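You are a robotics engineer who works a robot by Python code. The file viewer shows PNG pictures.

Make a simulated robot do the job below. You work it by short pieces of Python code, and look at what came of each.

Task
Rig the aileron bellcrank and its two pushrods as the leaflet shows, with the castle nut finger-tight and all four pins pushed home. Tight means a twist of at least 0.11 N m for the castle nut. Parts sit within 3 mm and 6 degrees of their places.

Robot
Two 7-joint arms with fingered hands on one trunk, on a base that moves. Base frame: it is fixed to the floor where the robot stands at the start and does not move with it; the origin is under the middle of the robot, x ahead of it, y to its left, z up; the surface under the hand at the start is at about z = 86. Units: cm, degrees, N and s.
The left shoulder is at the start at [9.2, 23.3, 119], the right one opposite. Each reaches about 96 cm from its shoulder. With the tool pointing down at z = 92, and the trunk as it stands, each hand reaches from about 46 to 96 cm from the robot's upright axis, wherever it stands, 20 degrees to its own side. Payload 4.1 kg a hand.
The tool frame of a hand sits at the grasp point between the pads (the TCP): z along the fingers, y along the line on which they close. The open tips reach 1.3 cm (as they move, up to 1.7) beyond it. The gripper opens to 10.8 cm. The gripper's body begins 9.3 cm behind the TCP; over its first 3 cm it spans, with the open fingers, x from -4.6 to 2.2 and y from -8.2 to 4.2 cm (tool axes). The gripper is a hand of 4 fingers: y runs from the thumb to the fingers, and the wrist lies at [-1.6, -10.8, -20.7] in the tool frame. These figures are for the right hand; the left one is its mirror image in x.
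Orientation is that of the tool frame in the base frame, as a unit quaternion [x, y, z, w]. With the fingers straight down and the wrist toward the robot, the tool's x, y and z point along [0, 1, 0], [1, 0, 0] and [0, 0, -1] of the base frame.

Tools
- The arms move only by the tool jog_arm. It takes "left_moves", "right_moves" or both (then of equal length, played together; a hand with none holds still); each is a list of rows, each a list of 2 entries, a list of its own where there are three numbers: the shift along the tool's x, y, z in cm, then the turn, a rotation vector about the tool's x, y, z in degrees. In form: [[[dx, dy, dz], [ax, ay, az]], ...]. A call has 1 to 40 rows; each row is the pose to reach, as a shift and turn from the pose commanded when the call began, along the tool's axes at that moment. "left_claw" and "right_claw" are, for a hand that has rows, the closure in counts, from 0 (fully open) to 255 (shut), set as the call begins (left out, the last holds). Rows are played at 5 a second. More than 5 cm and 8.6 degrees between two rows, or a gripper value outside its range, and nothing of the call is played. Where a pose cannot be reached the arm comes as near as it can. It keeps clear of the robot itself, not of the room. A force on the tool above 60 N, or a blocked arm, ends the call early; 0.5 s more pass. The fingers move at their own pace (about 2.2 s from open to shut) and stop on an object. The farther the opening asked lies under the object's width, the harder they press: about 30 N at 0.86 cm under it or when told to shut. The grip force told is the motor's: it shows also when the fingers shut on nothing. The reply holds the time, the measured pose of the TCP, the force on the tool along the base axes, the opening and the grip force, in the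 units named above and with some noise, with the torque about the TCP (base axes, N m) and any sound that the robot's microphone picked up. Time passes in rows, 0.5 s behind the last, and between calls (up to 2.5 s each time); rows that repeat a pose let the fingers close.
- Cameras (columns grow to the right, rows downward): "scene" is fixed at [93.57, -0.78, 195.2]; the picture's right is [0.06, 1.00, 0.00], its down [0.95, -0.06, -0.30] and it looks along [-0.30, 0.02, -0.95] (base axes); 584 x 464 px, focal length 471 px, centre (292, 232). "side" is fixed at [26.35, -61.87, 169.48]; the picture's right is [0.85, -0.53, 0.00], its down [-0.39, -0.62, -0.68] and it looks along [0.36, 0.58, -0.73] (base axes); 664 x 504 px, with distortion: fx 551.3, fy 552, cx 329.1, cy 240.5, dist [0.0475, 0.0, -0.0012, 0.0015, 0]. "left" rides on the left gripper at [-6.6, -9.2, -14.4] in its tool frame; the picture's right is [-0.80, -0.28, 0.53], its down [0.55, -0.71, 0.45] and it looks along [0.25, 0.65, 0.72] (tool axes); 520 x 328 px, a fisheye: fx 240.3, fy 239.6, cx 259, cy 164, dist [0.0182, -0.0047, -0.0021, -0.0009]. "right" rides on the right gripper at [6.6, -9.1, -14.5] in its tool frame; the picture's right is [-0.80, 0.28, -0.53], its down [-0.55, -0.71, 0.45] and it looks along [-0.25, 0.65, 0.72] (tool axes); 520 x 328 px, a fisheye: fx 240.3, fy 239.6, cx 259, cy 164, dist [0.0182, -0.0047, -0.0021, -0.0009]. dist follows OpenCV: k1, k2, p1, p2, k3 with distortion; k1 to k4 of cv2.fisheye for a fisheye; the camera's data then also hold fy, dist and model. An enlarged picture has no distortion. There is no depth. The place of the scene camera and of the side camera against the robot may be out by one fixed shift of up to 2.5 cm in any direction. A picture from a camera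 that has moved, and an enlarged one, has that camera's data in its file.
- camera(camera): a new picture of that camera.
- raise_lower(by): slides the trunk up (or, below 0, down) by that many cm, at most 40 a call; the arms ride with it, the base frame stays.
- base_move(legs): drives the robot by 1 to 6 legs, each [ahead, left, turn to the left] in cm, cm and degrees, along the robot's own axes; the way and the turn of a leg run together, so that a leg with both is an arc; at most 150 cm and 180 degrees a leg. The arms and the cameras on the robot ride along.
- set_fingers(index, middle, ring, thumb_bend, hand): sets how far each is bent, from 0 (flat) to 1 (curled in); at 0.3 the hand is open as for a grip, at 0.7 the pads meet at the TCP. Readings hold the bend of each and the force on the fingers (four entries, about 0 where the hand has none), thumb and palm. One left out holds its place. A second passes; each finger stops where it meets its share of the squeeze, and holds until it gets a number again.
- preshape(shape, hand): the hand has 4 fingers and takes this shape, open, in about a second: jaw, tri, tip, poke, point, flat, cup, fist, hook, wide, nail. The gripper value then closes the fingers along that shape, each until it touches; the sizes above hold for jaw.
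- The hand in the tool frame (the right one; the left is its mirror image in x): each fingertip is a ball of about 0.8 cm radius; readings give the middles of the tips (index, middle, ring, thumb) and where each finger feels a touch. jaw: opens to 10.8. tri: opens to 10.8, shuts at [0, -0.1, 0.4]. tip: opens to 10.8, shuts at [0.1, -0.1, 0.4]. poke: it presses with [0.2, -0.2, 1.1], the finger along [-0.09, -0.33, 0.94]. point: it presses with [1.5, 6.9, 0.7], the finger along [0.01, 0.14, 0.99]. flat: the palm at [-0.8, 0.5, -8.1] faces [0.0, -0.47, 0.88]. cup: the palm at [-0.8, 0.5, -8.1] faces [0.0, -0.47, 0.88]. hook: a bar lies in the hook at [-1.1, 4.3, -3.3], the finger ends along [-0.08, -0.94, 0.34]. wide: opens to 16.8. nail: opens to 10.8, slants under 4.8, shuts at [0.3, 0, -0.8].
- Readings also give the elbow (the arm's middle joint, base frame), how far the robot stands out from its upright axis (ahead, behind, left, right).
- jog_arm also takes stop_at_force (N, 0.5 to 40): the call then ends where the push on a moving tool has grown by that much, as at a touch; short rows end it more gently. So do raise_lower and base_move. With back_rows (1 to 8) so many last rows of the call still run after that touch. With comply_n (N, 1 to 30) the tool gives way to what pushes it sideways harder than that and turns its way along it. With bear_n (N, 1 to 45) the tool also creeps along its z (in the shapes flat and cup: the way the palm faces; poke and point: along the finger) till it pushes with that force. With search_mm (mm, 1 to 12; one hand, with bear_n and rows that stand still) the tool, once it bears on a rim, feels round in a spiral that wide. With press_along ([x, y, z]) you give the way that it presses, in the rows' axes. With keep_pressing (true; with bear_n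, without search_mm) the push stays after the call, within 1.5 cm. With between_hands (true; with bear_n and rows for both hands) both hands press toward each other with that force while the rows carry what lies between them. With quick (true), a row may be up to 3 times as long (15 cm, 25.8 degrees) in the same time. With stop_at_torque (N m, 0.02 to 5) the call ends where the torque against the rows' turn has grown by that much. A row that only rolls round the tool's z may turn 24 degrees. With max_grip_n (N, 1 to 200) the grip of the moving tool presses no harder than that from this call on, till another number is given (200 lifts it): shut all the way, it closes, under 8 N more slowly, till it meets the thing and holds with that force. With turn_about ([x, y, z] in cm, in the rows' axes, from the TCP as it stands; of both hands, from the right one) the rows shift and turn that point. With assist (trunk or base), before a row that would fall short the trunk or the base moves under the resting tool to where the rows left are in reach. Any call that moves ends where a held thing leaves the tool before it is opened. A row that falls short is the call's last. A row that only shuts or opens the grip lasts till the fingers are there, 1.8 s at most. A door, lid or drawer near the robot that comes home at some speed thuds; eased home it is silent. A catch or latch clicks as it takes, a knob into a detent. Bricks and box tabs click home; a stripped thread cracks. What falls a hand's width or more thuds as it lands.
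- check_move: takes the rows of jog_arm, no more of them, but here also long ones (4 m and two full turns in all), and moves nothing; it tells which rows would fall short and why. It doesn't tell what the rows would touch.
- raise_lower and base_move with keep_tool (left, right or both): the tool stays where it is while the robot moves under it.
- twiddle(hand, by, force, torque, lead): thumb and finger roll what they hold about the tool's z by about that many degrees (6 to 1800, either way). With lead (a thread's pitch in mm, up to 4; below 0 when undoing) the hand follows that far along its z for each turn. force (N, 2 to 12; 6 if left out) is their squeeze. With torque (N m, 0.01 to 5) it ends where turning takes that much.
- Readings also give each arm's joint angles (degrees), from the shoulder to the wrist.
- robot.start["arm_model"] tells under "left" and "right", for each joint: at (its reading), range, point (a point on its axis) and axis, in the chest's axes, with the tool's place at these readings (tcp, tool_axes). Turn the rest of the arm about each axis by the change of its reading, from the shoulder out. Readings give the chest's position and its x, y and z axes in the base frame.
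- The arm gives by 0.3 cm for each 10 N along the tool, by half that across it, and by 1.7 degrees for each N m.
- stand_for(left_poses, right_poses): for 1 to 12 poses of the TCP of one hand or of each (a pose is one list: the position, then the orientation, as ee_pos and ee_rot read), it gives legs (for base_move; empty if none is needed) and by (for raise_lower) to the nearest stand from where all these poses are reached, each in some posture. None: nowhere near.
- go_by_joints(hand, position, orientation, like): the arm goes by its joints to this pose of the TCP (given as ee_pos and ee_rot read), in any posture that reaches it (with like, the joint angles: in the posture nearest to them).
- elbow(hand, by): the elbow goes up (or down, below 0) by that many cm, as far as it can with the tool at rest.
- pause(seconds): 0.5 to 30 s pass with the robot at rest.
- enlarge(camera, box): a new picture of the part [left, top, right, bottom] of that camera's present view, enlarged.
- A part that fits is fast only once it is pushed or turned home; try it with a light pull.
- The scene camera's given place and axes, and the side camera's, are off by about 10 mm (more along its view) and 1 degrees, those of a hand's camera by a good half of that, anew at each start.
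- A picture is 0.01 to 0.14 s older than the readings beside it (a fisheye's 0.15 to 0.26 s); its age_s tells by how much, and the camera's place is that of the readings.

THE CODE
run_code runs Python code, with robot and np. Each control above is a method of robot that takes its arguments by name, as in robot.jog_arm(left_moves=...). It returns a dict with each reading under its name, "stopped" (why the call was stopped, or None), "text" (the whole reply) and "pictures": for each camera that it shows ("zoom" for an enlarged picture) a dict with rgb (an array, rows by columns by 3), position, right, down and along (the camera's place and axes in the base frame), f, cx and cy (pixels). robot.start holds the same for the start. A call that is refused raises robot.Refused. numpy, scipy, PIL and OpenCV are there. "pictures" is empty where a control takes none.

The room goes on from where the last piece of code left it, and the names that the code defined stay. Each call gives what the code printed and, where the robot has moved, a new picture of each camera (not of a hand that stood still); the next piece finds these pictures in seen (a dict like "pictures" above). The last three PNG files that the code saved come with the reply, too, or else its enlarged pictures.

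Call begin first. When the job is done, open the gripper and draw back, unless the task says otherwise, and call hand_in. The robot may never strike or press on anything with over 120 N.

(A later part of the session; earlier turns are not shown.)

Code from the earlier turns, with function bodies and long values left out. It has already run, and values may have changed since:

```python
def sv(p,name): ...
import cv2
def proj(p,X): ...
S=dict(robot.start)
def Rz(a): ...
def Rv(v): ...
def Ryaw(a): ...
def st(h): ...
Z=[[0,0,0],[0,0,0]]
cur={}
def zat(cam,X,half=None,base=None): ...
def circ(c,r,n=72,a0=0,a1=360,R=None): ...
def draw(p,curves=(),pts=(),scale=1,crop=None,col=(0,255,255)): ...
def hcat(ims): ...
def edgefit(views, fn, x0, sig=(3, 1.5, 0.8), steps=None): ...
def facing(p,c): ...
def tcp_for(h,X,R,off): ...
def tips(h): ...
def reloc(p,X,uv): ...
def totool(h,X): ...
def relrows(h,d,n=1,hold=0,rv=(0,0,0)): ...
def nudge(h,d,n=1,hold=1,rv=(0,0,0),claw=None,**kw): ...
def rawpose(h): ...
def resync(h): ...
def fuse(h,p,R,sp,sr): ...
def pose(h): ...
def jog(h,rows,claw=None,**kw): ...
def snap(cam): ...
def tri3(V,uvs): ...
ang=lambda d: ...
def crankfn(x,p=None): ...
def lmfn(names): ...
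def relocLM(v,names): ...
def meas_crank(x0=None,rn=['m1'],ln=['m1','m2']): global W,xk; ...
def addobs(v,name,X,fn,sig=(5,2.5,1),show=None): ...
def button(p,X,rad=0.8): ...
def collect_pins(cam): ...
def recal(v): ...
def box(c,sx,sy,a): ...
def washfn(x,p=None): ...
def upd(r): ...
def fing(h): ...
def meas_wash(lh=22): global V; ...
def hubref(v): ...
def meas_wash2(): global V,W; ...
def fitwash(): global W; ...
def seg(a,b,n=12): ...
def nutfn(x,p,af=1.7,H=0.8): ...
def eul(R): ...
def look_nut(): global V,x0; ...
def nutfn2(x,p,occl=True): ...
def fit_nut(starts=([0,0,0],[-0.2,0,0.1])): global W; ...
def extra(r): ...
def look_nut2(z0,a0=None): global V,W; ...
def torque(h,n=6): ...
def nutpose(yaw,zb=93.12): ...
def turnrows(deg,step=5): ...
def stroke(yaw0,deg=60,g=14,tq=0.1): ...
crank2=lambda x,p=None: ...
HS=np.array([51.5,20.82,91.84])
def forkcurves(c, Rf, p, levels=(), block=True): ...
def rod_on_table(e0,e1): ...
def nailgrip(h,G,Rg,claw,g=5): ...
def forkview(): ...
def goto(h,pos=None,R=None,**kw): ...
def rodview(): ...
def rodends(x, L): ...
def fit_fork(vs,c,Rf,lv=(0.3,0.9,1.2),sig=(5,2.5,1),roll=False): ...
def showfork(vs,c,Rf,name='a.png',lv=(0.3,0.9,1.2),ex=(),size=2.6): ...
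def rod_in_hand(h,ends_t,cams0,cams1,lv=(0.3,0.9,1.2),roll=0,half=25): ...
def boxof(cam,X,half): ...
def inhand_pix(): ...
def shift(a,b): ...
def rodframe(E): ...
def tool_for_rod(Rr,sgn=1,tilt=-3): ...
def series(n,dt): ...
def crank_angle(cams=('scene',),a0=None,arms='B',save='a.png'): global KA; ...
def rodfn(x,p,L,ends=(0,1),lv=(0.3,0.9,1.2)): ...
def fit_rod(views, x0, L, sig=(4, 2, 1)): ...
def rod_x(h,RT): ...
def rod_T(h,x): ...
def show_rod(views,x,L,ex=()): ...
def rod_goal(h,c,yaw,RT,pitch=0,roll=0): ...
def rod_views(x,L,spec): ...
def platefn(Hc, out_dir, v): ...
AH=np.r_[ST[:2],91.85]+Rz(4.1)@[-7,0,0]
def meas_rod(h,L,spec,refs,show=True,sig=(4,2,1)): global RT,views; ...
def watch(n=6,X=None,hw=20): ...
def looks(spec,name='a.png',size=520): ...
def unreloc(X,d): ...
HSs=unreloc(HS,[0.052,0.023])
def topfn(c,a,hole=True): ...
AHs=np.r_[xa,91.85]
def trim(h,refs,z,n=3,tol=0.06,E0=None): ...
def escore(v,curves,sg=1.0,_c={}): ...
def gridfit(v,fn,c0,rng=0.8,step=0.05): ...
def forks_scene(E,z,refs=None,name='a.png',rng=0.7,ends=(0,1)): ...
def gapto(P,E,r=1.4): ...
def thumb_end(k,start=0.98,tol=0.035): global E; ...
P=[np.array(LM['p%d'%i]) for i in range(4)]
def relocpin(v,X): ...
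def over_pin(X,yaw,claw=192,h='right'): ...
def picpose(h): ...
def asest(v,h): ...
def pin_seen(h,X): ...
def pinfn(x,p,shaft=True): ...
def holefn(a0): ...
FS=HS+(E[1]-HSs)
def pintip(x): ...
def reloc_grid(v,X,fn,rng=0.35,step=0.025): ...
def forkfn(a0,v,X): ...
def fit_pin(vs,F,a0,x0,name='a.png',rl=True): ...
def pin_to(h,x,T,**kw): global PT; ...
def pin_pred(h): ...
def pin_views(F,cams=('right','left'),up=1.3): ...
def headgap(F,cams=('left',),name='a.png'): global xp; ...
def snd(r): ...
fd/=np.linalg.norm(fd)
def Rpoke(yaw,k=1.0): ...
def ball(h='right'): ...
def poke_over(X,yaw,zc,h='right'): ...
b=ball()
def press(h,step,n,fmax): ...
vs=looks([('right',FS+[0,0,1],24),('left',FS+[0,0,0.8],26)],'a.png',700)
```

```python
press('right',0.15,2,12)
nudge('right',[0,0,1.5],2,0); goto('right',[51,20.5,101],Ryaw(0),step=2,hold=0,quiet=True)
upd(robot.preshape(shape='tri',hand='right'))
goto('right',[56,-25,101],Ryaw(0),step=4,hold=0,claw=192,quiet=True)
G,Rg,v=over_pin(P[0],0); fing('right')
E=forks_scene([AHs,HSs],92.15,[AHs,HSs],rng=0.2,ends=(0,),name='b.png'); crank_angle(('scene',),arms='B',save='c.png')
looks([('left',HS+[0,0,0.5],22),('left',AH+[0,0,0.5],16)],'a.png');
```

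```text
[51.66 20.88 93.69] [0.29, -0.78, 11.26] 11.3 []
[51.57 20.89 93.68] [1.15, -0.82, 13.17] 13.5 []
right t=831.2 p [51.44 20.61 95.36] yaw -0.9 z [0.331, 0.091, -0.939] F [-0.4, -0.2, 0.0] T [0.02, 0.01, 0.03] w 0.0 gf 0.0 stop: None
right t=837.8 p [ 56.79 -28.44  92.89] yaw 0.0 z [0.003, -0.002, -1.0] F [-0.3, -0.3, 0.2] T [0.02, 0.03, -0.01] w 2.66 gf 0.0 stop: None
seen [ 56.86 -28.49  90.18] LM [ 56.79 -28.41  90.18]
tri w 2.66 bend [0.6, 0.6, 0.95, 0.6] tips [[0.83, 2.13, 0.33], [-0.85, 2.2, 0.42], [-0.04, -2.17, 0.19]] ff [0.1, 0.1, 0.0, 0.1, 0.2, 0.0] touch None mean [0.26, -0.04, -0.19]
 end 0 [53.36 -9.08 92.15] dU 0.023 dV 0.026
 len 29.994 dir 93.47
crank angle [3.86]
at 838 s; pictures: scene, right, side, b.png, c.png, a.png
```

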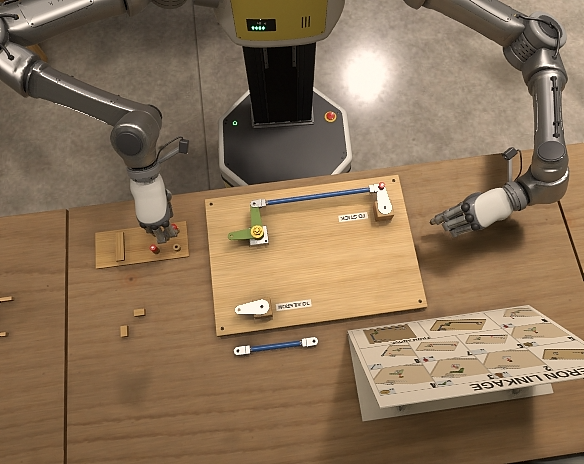

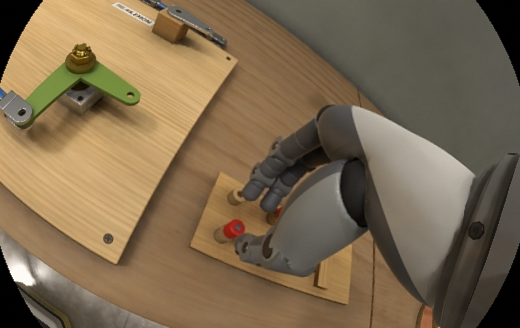

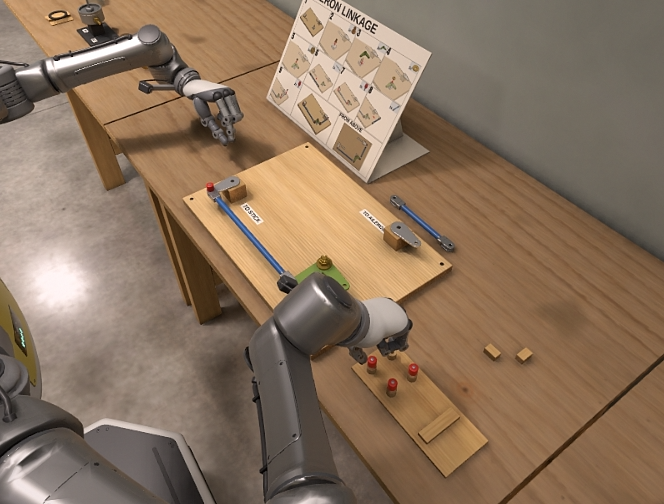

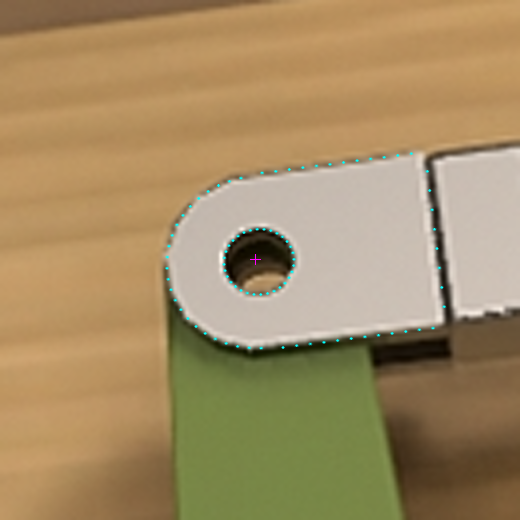

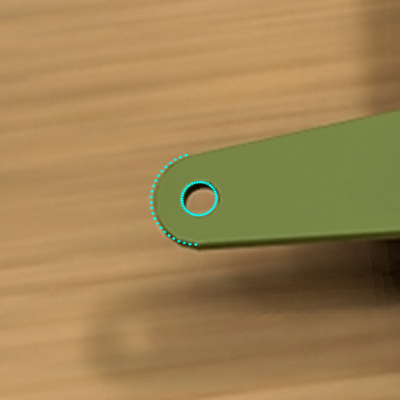

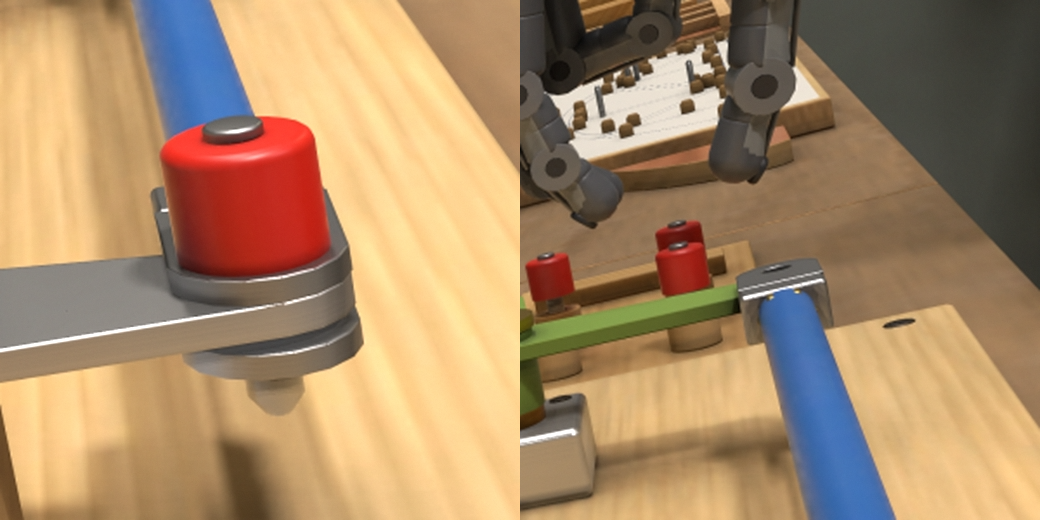

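```python
def take_pin(X,G,Rg,h='right'):
    Xs,v=pin_seen(h,X)
    goto(h,G+((Xs-X)*0.7 if Xs is not None else 0),Rg,step=0.6,hold=2,stop_at_force=5)
    Xs,v=pin_seen(h,X); t=totool(h,Xs); print('in tool',t)
    d=np.r_[t[0]-0.05,t[1]-0.05,0]
    if np.linalg.norm(d)>0.45: sv(v,'a.png'); raise RuntimeError('off centre')
    if np.linalg.norm(d)>0.07: jog(h,[[d.tolist(),[0,0,0]]]*2)
    jog(h,[Z]*10,255,max_grip_n=10); st(h); fing(h)
    ff=S[h+'_finger forces']
    if min(ff[0],ff[1],ff[4])<1.5: raise RuntimeError('grip not on three tips')
    nudge(h,[0,0,2.4],8,0,stop_at_force=6); nudge(h,[0,0,7],3,0); fing(h)
take_pin(P[0],G,Rg)
p,R=pose('right'); looks([('right',p-[0,0,1.5],22),('left',p-[0,0,1.5],14)],'a.png');
```

```text
right t=839.5 p [ 56.77 -28.45  89.97] yaw -0.0 z [-0.001, -0.001, -1.0] F [-0.5, -0.4, 1.2] T [-0.02, 0.02, 0.0] w 2.66 gf 0.2 stop: None
in tool [ 0.03  0.05 -0.23]
right t=843.4 p [ 56.8  -28.43  89.95] yaw 0.0 z [-0.003, -0.001, -1.0] F [0.2, -2.2, 0.5] T [-0.01, 0.0, -0.01] w 0.32 gf 10.4 stop: None
tri w 0.32 bend [0.68, 0.69, 1.0, 0.67] tips [[1.03, 0.75, 0.61], [-0.93, 0.71, 0.44], [0.06, -1.3, 0.28]] ff [5.7, 6.9, 0.1, 0.0, 10.5, 0.0] touch [[0.6, 0.52, 0.44], [-0.44, 0.52, 0.57], None, [0.07, -0.64, 0.36]] mean [0.06, -0.2, 0.06]
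right t=845.5 p [ 56.79 -28.41  92.36] yaw 0.0 z [-0.003, -0.001, -1.0] F [0.9, 0.1, 0.5] T [0.03, 0.03, 0.0] w 0.14 gf 10.1 stop: None
right t=846.6 p [ 56.79 -28.37  99.38] yaw 0.0 z [-0.004, -0.001, -1.0] F [0.1, -0.3, 0.7] T [-0.01, -0.02, -0.03] w 0.36 gf 9.6 stop: None
tri w 0.36 bend [0.7, 0.7, 1.0, 0.67] tips [[1.09, 0.77, 0.45], [-0.98, 0.79, 0.58], [0.02, -1.27, 0.24]] ff [5.4, 4.5, 0.0, 0.0, 9.7, 0.0] touch [[0.58, 0.39, 0.48], [-0.6, 0.37, 0.37], None, [0.01, -0.68, 0.39]] mean None
at 847 s; pictures: scene, right, side, a.png
```

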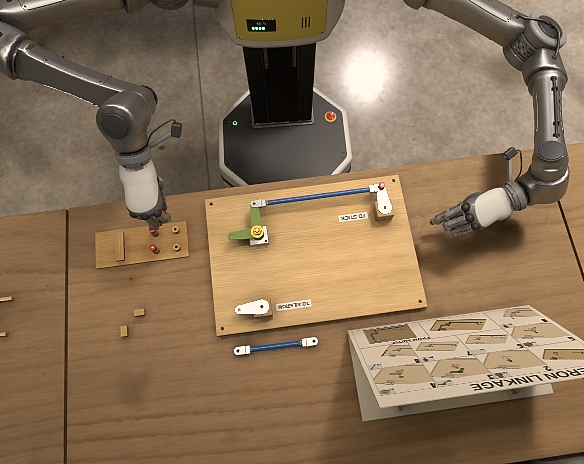

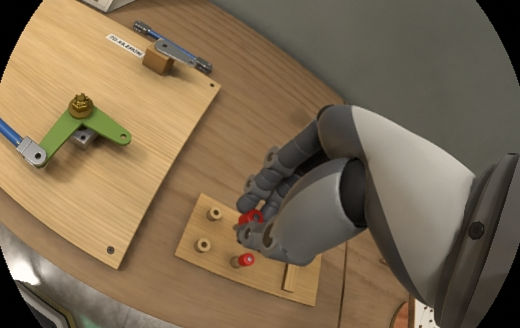

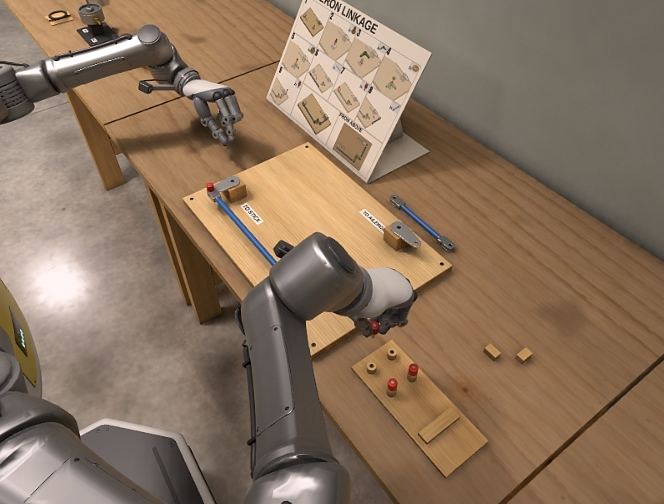

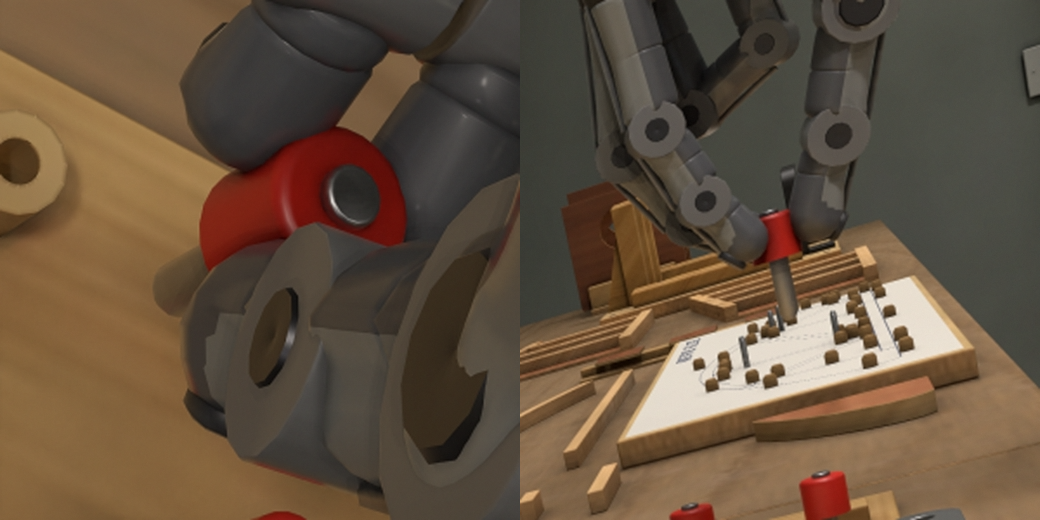

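```python
FA=AH+(E[0]-unreloc(AH,[0.05,0.02])); FA[2]=92.15; print(FA)
goto('right',[FA[0],FA[1],99],Ryaw(0),step=3,hold=0,quiet=True,claw=255,max_grip_n=8)
goto('right',[FA[0],FA[1],96.3],Ryaw(0),step=1,hold=3); fing('right')
def pin_views(F,cams=('right','left'),up=1.3):
    out=[]
    for c in cams:
        snap(c); dist=np.linalg.norm(F-cur[c]['position']); hf={'right':24,'left':max(10,int(26*26/dist)),'scene':(20,20),'side':(20,20)}[c]
        out.append(zat(c,F+[0,0,up if c!='left' else up+0.3],hf))
    return out
p,R=pose('right'); x0=np.r_[p+R@[0,0.05,1.35],0,0]
xp,V=fit_pin(pin_views(FA),FA,273.5,x0)
```

```text
[53.35 -9.14 92.15]
right t=850.2 p [53.34 -9.15 96.27] yaw -0.1 z [0.001, 0.001, -1.0] F [0.3, 0.1, -0.6] T [0.01, 0.02, 0.04] w 0.36 gf 8.3 stop: None
tri w 0.36 bend [0.69, 0.69, 1.0, 0.66] tips [[1.05, 0.77, 0.53], [-0.88, 0.81, 0.51], [0.07, -1.44, 0.35]] ff [5.5, 5.2, 0.1, 0.0, 7.7, 0.0] touch [[0.57, 0.42, 0.47], [-0.54, 0.44, 0.42], None, [-0.06, -0.81, 0.4]] mean [0.09, 0.02, 0.1]
  reloc right [-0.01  0.14]
  reloc left [0.23 0.31]
pin [53.39 -9.15 94.91 -0.06  2.4 ] tip-hole [-0.04 -0.01  0.87]
at 850 s; pictures: scene, right, side, a.png
```

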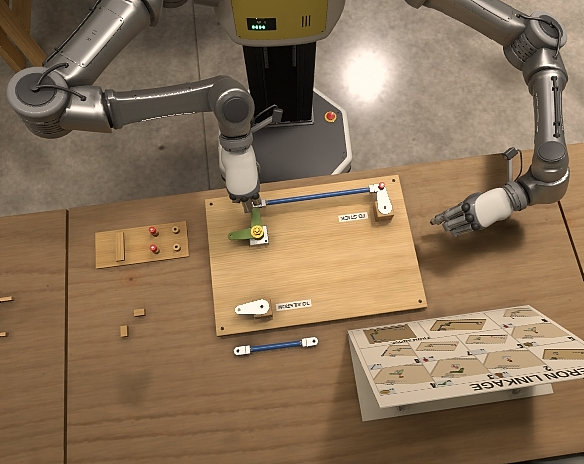

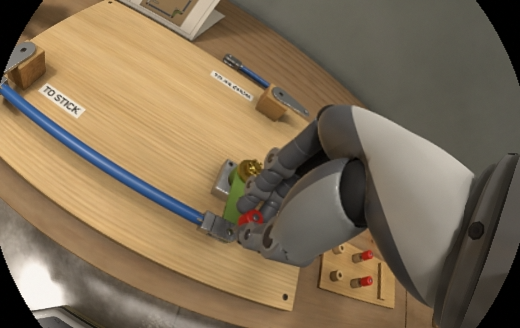

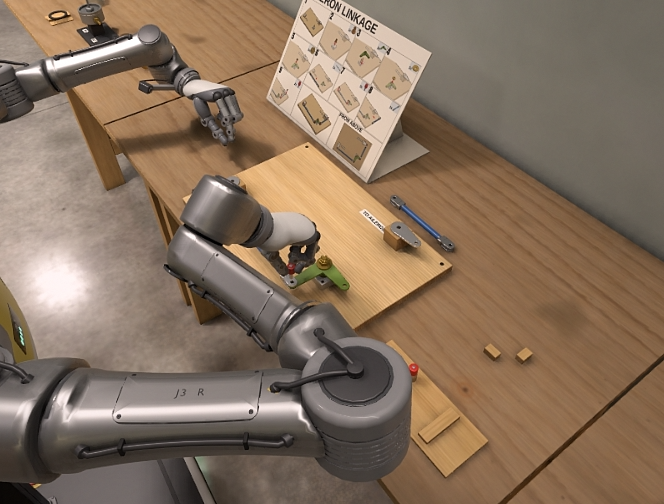

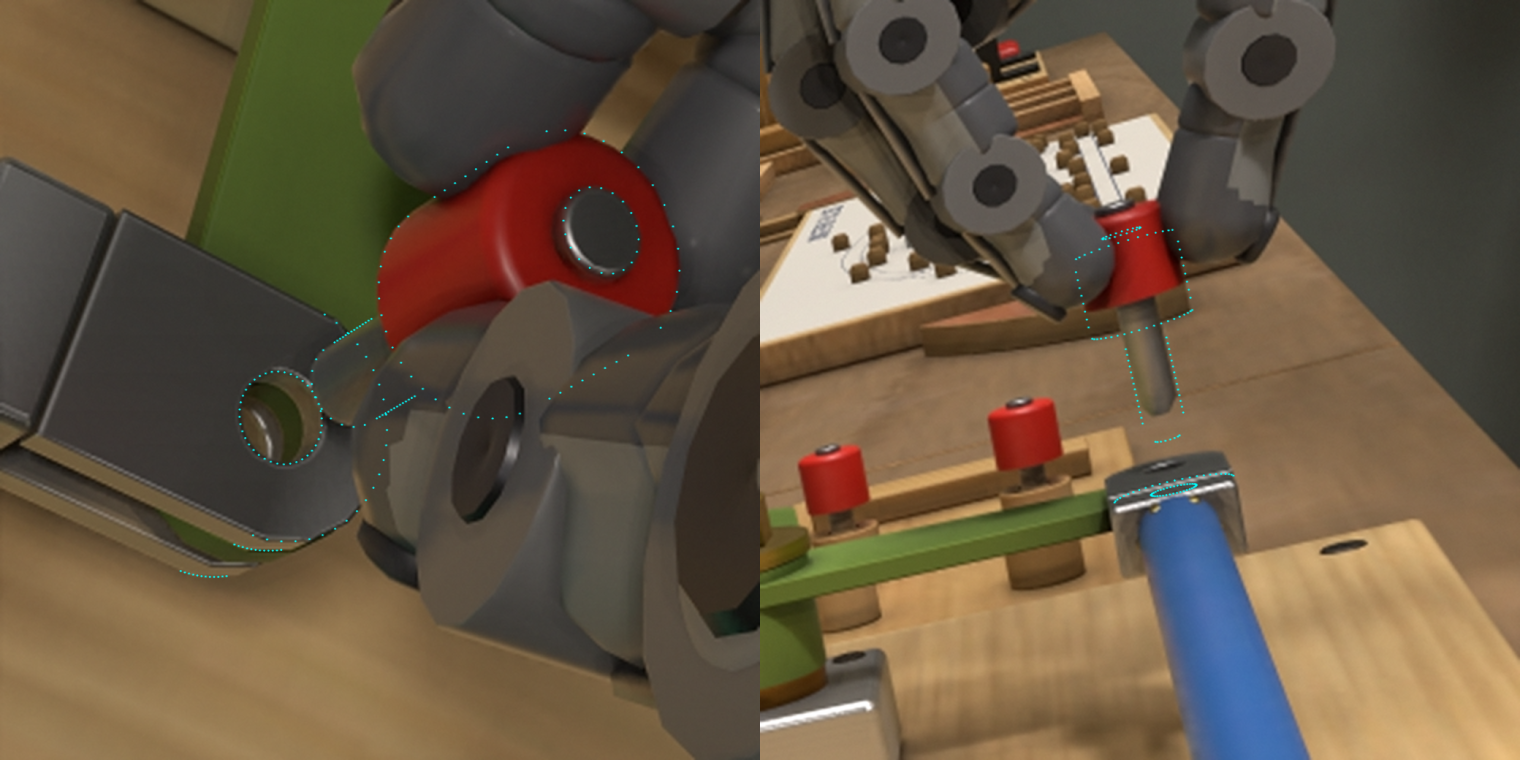

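```python
def forkfn(a0,v,X):
    f=facing(v,X); d=(f-a0+180)%360-180; b0,b1=max(-85,d-70),min(85,d+70); Rf=Rz(a0)
    def fn(c):
        L=lambda u,w,z=0:c+Rf@[u,w,z]
        o=[circ(c,0.335,40),circ(c,0.88,24,a0-85,a0+85),seg(L(-1.7,-0.85),L(-1.7,0.85),10)]
        if b1-b0>20: o+=[circ(c-[0,0,z],0.88,12,a0+b0,a0+b1) for z in(0.3,1.2)]
        if abs(d)>120: o+=[seg(L(-2.6,-0.85),L(-2.6,0.85),10),seg(L(-2.6,0.9,-0.05),L(-2.6,0.9,-1.15),10),seg(L(-2.6,-0.9,-0.05),L(-2.6,-0.9,-1.15),10),seg(L(0,0.9),L(-2.6,0.9),8),seg(L(0,-0.9),L(-2.6,-0.9),8)]
        return o
    return fn
xp,V=fit_pin(pin_views(FA),FA,273.5,x0)
```

```text
reloc right [0.   0.12]
  reloc left [0.14 0.31]
pin [53.3  -9.07 95.07 -0.27  2.03] tip-hole [-0.12  0.06  1.02]
at 850 s; pictures: a.png
```

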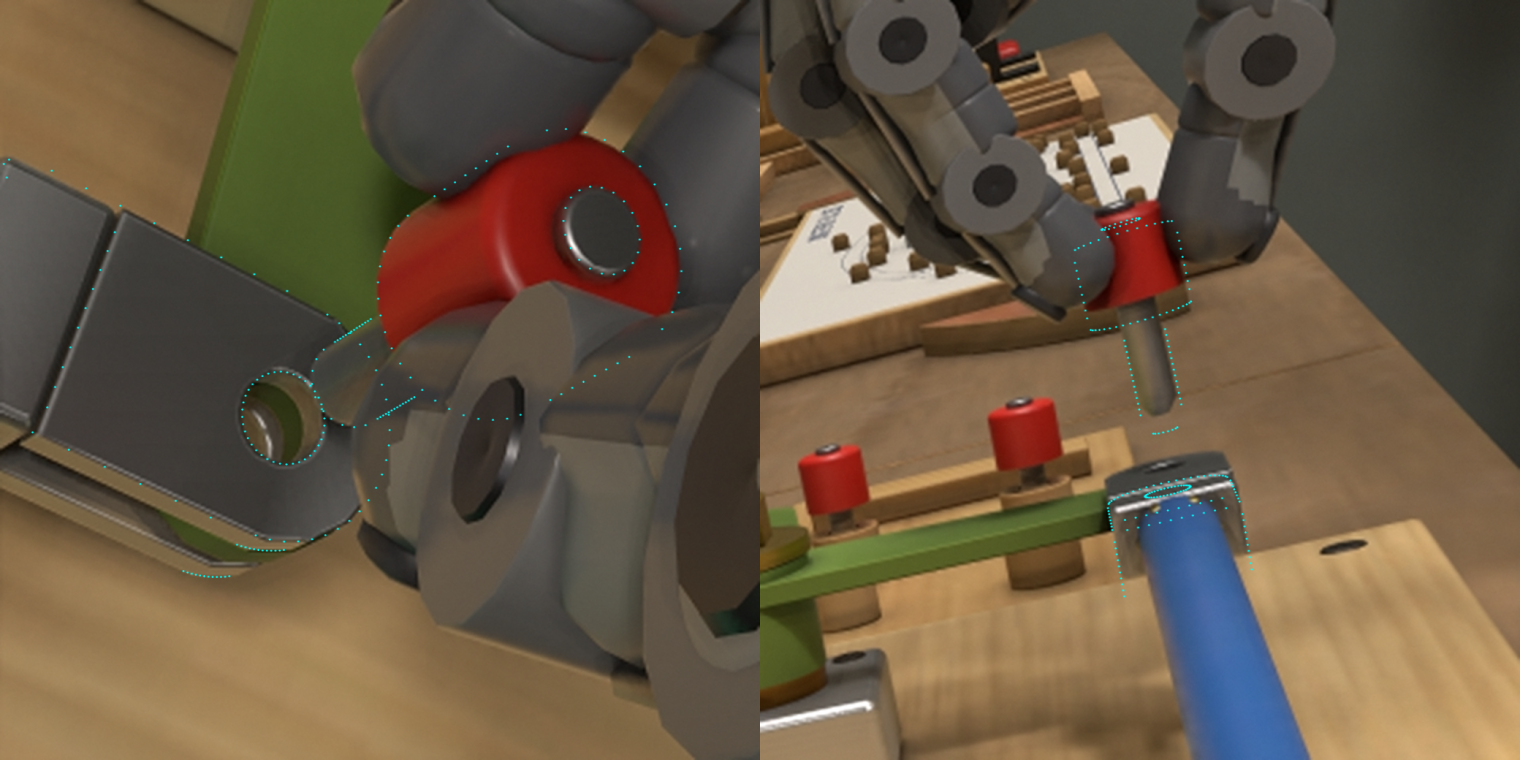

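```python
PRI={'left':((0.1,-0.14),0.15)}
def reloc_grid(v,X,fn,rng=0.35,step=0.025):
    o=v['position']; d=(X-o)/np.linalg.norm(X-o); a=np.cross(d,[0,0,1]);a/=np.linalg.norm(a); b=np.cross(d,a)
    c0,rng=PRI.get(v['cam'],((0,0),rng))
    g=np.arange(-rng,rng+1e-6,step); _,s,t=max((escore(v,fn(X+a*(s+c0[0])+b*(t+c0[1])),1.3),s+c0[0],t+c0[1]) for s in g for t in g)
    x=edgefit([v],lambda x,p_:fn(X+a*x[0]+b*x[1]),[s,t],sig=(1.2,),steps=[.01,.01])
    return reloc(v,X,proj(v,X+a*x[0]+b*x[1])),x
xp,V=fit_pin(pin_views(FA),FA,273.5,x0+[0,0,0.1,0,2])
```

```text
reloc right [0.   0.12]
  reloc left [ 0.14 -0.08]
pin [53.33 -9.09 95.   -0.09  2.25] tip-hole [-0.09  0.04  0.95]
at 850 s; pictures: a.png
```

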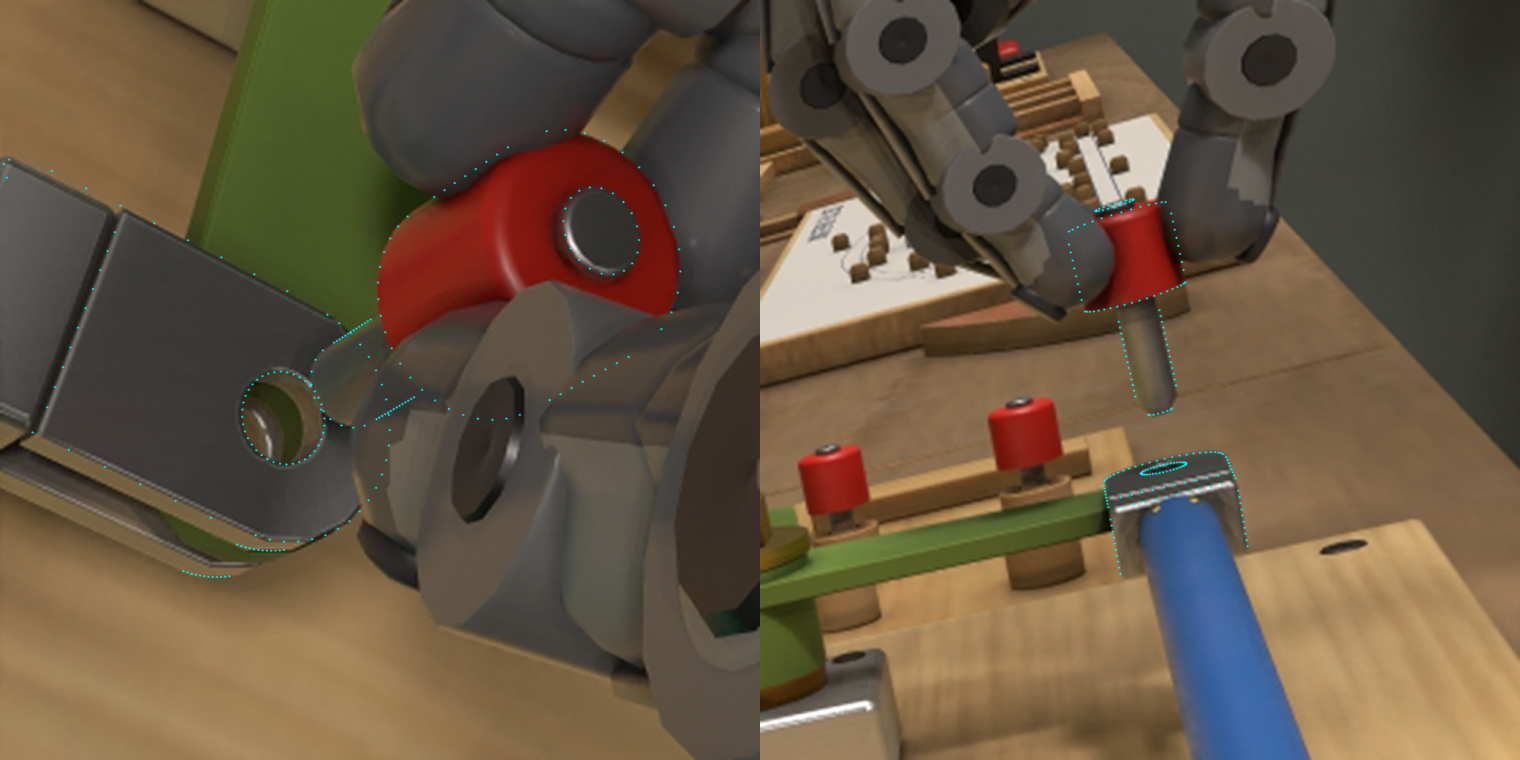

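```python
pin_to('right',xp,FA+[0,0,0.3],step=0.3,astep=1.5,hold=3)
xp,V=fit_pin(pin_views(FA),FA,273.5,pin_pred('right')); fing('right')
```

```text
right t=851.9 p [53.27 -9.2  95.59] yaw -0.1 z [0.04, 0.003, -0.999] F [-0.5, 0.0, -0.3] T [0.03, -0.01, -0.05] w 0.28 gf 7.8 stop: None
  reloc right [0.  0.1]
  reloc left [ 0.14 -0.1 ]
pin [53.35 -9.21 94.32  0.34 -0.17] tip-hole [ 0.   -0.06  0.27]
tri w 0.28 bend [0.69, 0.69, 1.0, 0.67] tips [[1.05, 0.77, 0.53], [-0.88, 0.81, 0.51], [0.07, -1.44, 0.35]] ff [5.3, 5.2, 0.0, 0.0, 7.5, 0.0] touch [[0.6, 0.37, 0.51], [-0.55, 0.42, 0.43], None, [0.04, -0.81, 0.42]] mean [0.12, 0.16, -0.24]
at 852 s; pictures: scene, right, side, a.png
```

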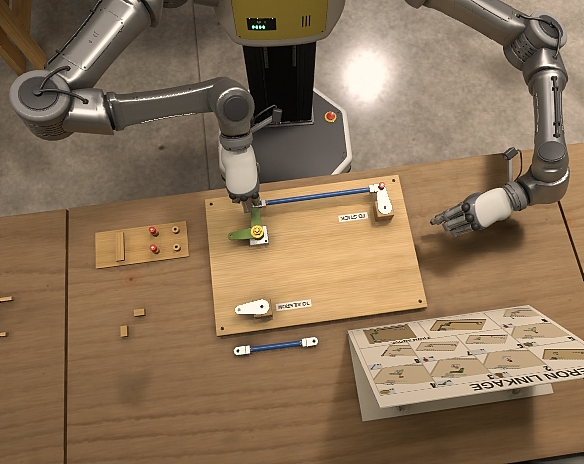

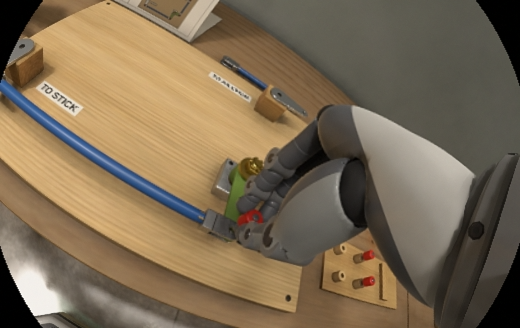

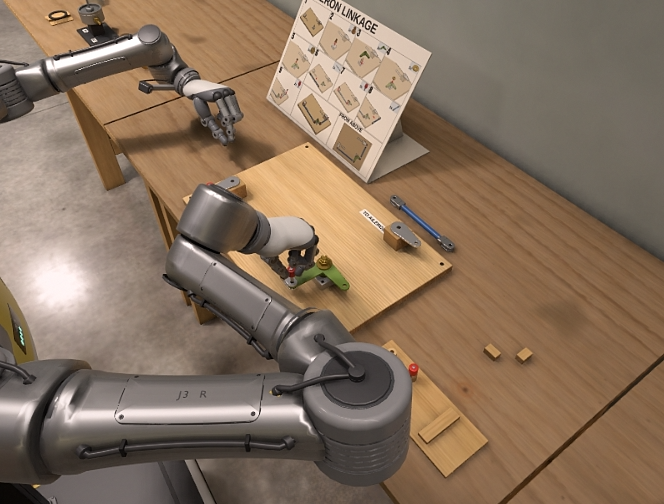

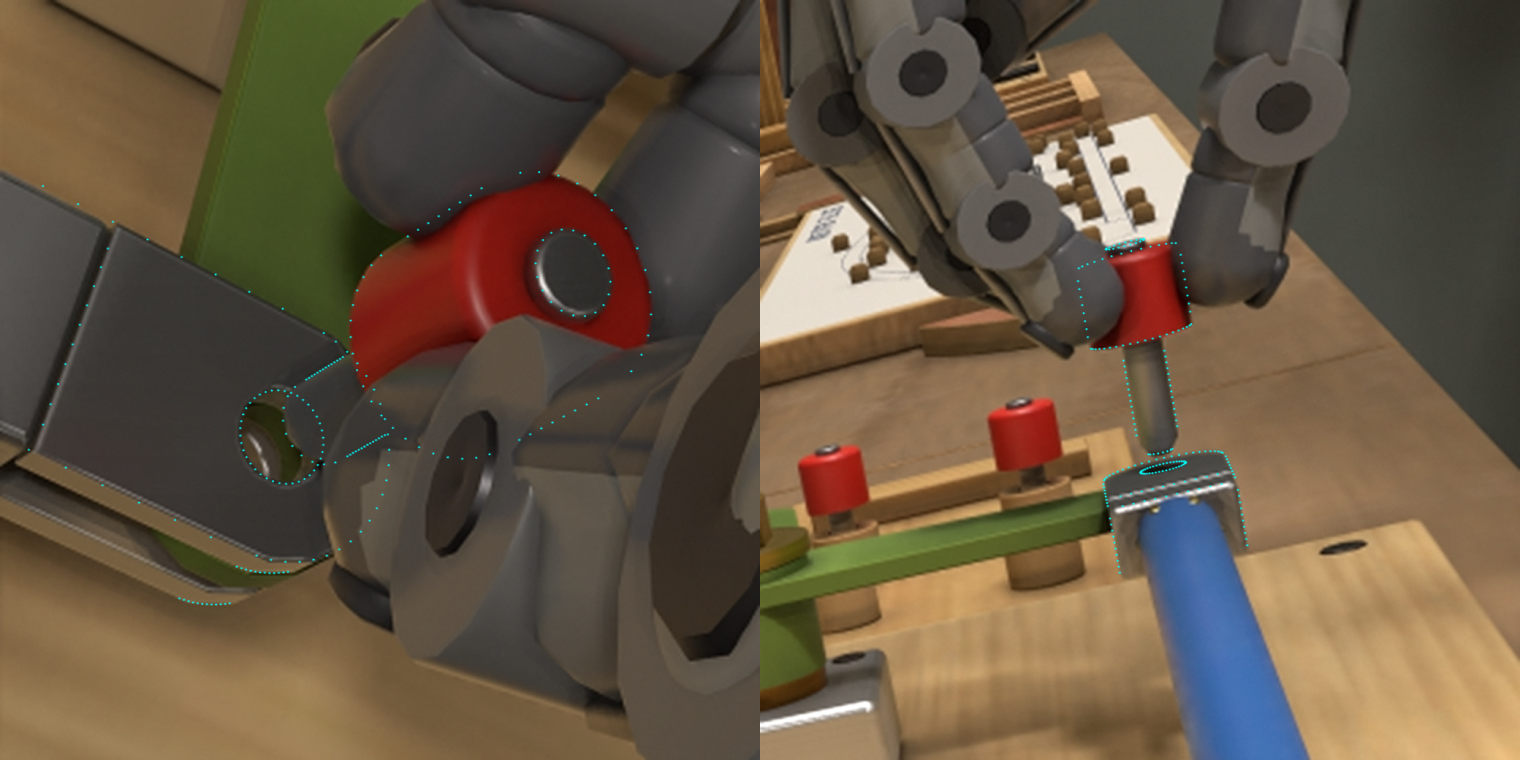

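```python
def push_in(h,steps,fmax=5.5,fearly=2.5,early=0.95):
    tot=0
    for s in steps:
        r=jog(h,relrows(h,[0,0,-s],1,2,(0,0,0))); tot+=s; F=S[h+'_mean force']; print('%.2f'%tot,pose(h)[0],F,S[h+'_finger forces'],snd(r))
        if F[2]>fmax or (tot<early and F[2]>fearly): break
    return tot
nudge('right',[0,0.05,-0.15],1,1)
tot=push_in('right',[0.2]*10,early=0.7)
looks([('right',FA+[0,0,1],24),('left',FA+[0,0,0.8],12)],'a.png',700); fing('right')
```

```text
right t=852.9 p [53.25 -9.16 95.45] yaw -0.1 z [0.039, 0.003, -0.999] F [-0.5, 1.0, 0.1] T [-0.02, -0.01, 0.01] w 0.28 gf 8.2 stop: None
0.20 [53.26 -9.17 95.28] [0.12, 0.03, 0.19] [5.2, 5.2, 0.2, 0.0, 7.7, 0.0] []
0.40 [53.25 -9.17 95.07] [-0.22, -0.16, -0.22] [4.8, 4.2, 0.0, 0.0, 7.5, 0.1] []
0.60 [53.25 -9.18 94.88] [-0.43, -0.08, 0.24] [5.1, 4.2, 0.1, 0.0, 7.8, 0.0] []
0.80 [53.25 -9.19 94.7 ] [-0.36, 0.11, 1.28] [5.3, 4.7, 0.0, 0.0, 7.6, 0.0] []
1.00 [53.26 -9.2  94.53] [0.33, 0.09, 2.7] [5.6, 5.2, 0.0, 0.1, 8.5, 0.1] []
1.20 [53.28 -9.19 94.32] [0.2, -0.15, 2.47] [5.6, 5.1, 0.0, 0.1, 7.7, 0.0] []
1.40 [53.28 -9.18 94.13] [0.24, 0.33, 2.57] [5.5, 5.3, 0.0, 0.0, 7.8, 0.0] []
1.60 [53.27 -9.18 93.94] [0.31, -0.23, 2.58] [5.6, 5.1, 0.0, 0.0, 7.7, 0.2] []
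1.80 [53.24 -9.18 93.77] [0.05, 0.15, 4.5] [5.9, 5.2, 0.1, 0.0, 8.0, 0.1] []
2.00 [53.25 -9.17 93.6 ] [0.58, -0.41, 6.64] [6.0, 5.9, 0.0, 0.0, 8.4, 0.0] []
tri w 0.41 bend [0.7, 0.7, 1.0, 0.66] tips [[0.91, 0.65, 0.32], [-0.94, 0.65, 0.34], [-0.06, -1.37, 0.28]] ff [6.0, 5.9, 0.0, 0.0, 8.4, 0.0] touch [[0.55, 0.41, 0.51], [-0.68, 0.39, 0.6], None, [0.03, -0.81, 0.33]] mean [0.58, -0.41, 6.64]
at 864 s; pictures: scene, right, side, a.png
```

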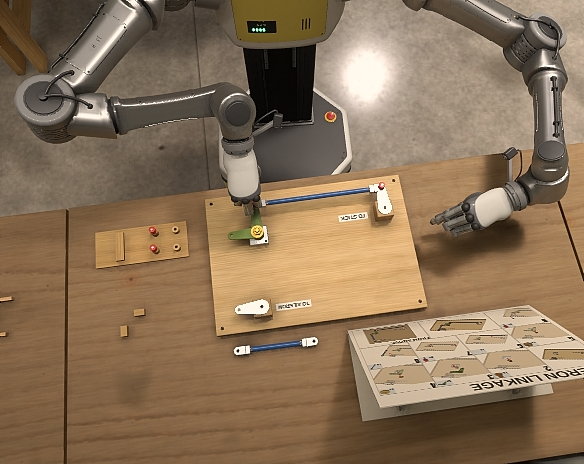

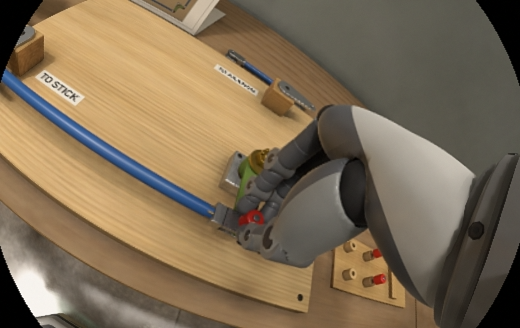

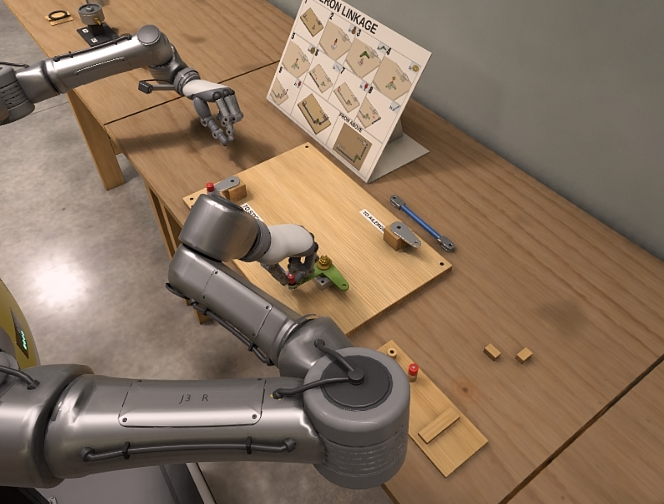

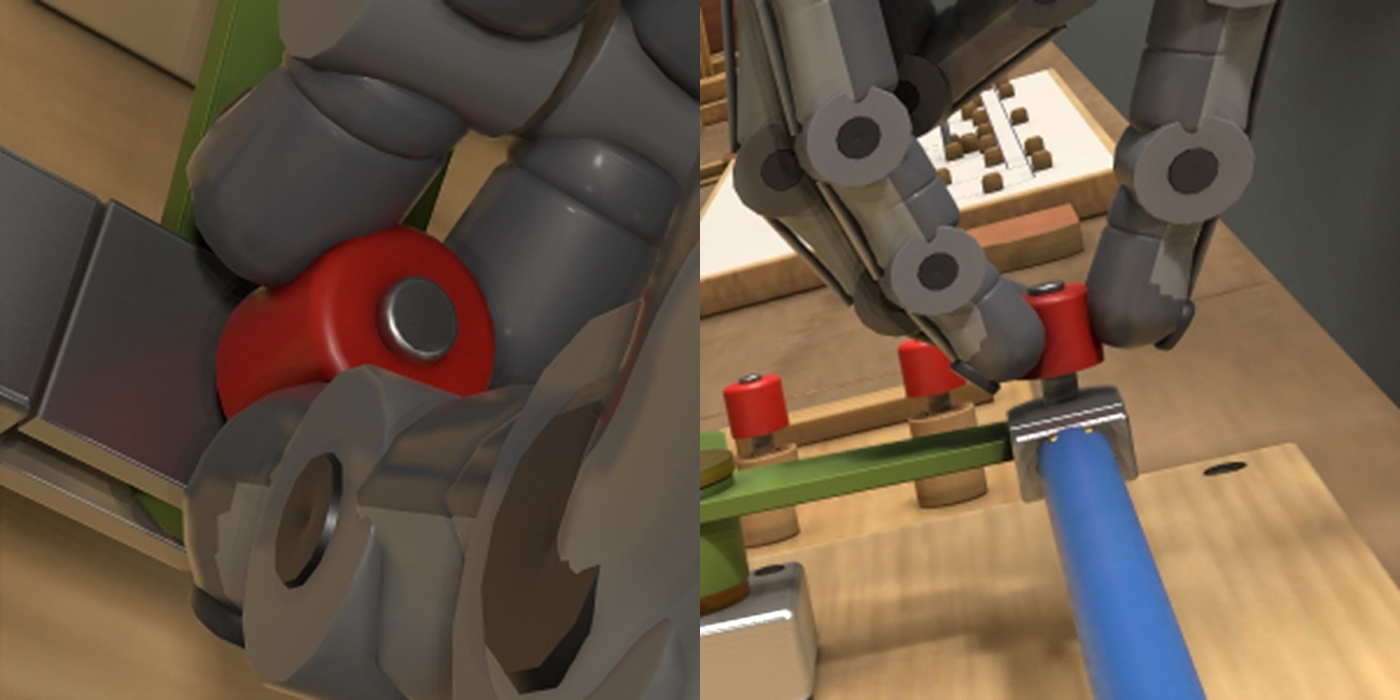

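```python
def to_poke(X,yaw,h='right'):
    nudge(h,[0,0,0.3],1,1); jog(h,[Z]*4,185); nudge(h,[0,0,5],4,0)
    upd(robot.preshape(shape='poke',hand=h)); upd(robot.pause(seconds=1)); print(S[h+'_fingertips'][0])
    poke_over(X,yaw,95.5); b=ball(h); nudge(h,[X[0]-b[0]-0.03,X[1]-b[1],95.2-b[2]],1,2); print(ball(h))
to_poke(FA,0)
vs=looks([('right',FA+[0,0,2],24),('left',FA+[0,0,2],12),('side',FA+[0,0,2],(16,16))],'a.png')
```

```text
right t=864.8 p [53.24 -9.16 93.91] yaw -0.1 z [0.039, 0.003, -0.999] F [-0.3, -0.1, 2.3] T [0.01, 0.02, 0.0] w 0.45 gf 8.0 stop: None
right t=868.1 p [53.27 -9.15 98.88] yaw -0.1 z [0.039, 0.003, -0.999] F [0.2, 0.3, -0.3] T [0.05, -0.01, 0.01] w 3.17 gf 0.1 stop: None
[0.21, 0.12, 0.29]
right t=873.2 p [53.13 -9.38 95.72] yaw -1.0 z [0.329, 0.09, -0.94] F [-0.1, -0.4, 0.1] T [-0.01, 0.02, -0.04] w 0.0 gf 0.0 stop: None
right t=873.9 p [53.14 -9.39 95.38] yaw -1.0 z [0.329, 0.089, -0.94] F [0.1, 0.1, 0.6] T [-0.02, -0.01, 0.04] w 0.0 gf 0.0 stop: None
[53.35 -9.15 95.17]
at 874 s; pictures: scene, right, side, a.png
```

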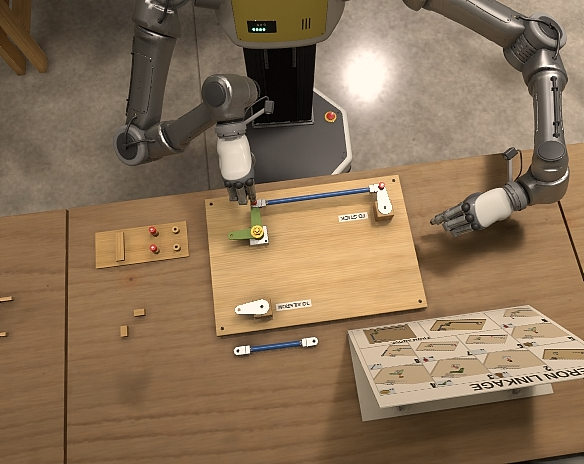

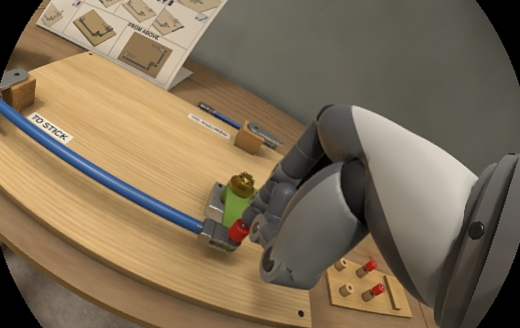

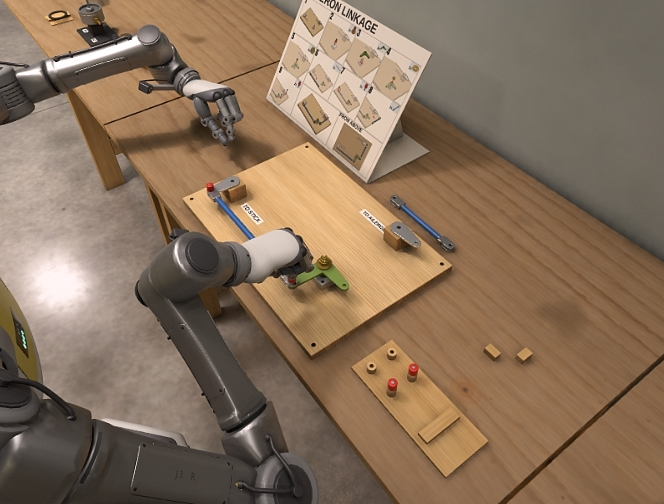

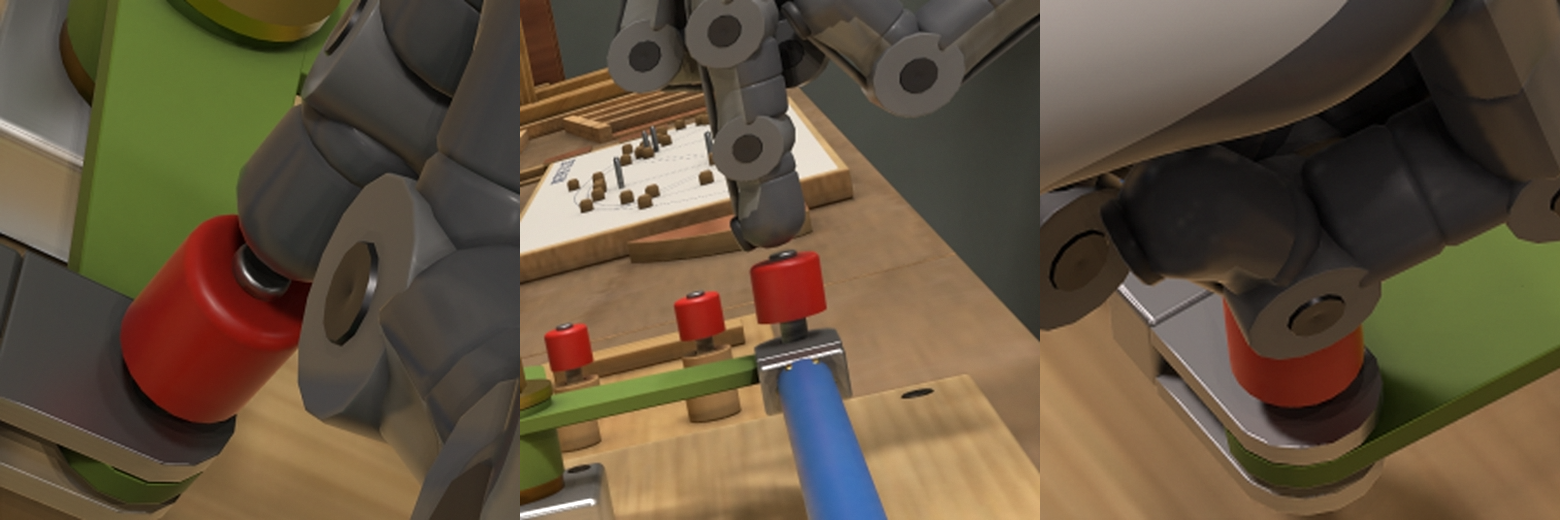

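```python
nudge('right',[-0.08,0,-0.25],1,1)
press('right',0.17,12,12.5)
vs=looks([('right',FA+[0,0,0.5],24),('left',FA+[0,0,0.5],12),('side',FA+[0,0,0],(16,16))],'a.png'); print(S['right_joints'] if 'right_joints' in S else [k for k in S])
```

```text
right t=874.6 p [53.01 -9.37 95.09] yaw -1.0 z [0.329, 0.089, -0.94] F [0.5, 0.0, -1.2] T [0.01, -0.01, -0.02] w 0.0 gf 0.0 stop: None
[53.07 -9.07 94.7 ] [0.1, 0.24, 1.43] 2.0 []
[53.08 -9.13 94.54] [-0.27, 0.06, 3.22] 3.9 []
[53.22 -9.23 94.39] [-0.37, 0.31, 7.76] 7.2 []
[52.27 -8.88 94.25] [2.61, -0.97, 9.39] 8.6 []
[52.03 -9.   94.15] [0.75, 0.83, 9.66] 9.3 []
[52.3  -8.91 94.04] [-1.87, 1.25, 8.19] 8.2 ['heard: snap']
[52.35 -8.97 93.9 ] [-4.23, 0.5, 8.68] 9.2 []
[52.22 -8.99 93.79] [-3.33, 0.42, 11.08] 11.8 []
[52.18 -8.92 93.61] [-1.54, 0.37, 15.95] 13.6 []
['stopped', 'text', 'time', 'left_ee_pos', 'left_ee_rot', 'left_ft_force', 'left_wrist_torque', 'left_grip_width', 'left_grasp_force', 'left_shape', 'left_bend', 'left_finger forces', 'left_fingertips', 'left_joint angles', 'left_elbow', 'right_ee_pos', 'right_ee_rot', 'right_ft_force', 'right_wrist_torque', 'right_grip_width', 'right_grasp_force', 'right_shape', 'right_bend', 'right_finger forces', 'right_fingertips', 'right_joint angles', 'right_elbow', 'trunk travel left (down, up)', 'robot x, y, heading', 'stands out', 'chest position', 'chest axes', 'pictures', 'arm_model', "left joints allow a turn about the tool's z of", "right joints allow a turn about the tool's z of", 'stopped in row 17 (left hand)', 'stopped in row 7 (right hand)', 'stopped in row 4 (right hand)', 'stopped in row 3 (right hand)', 'stopped in row 9 (left hand)', 'fingers rolled', 'strokes', 'stopped in row 4 (left hand)', 'stopped in row 5 (right hand)', 'right hand out of reach, approached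 as far as the arm can', 'stopped in row 10 (right hand)', 'stopped in row 12 (right hand)', 'heard', 'left_mean force', 'right_mean force', 'right_touch']
at 884 s; pictures: scene, right, side, a.png
```

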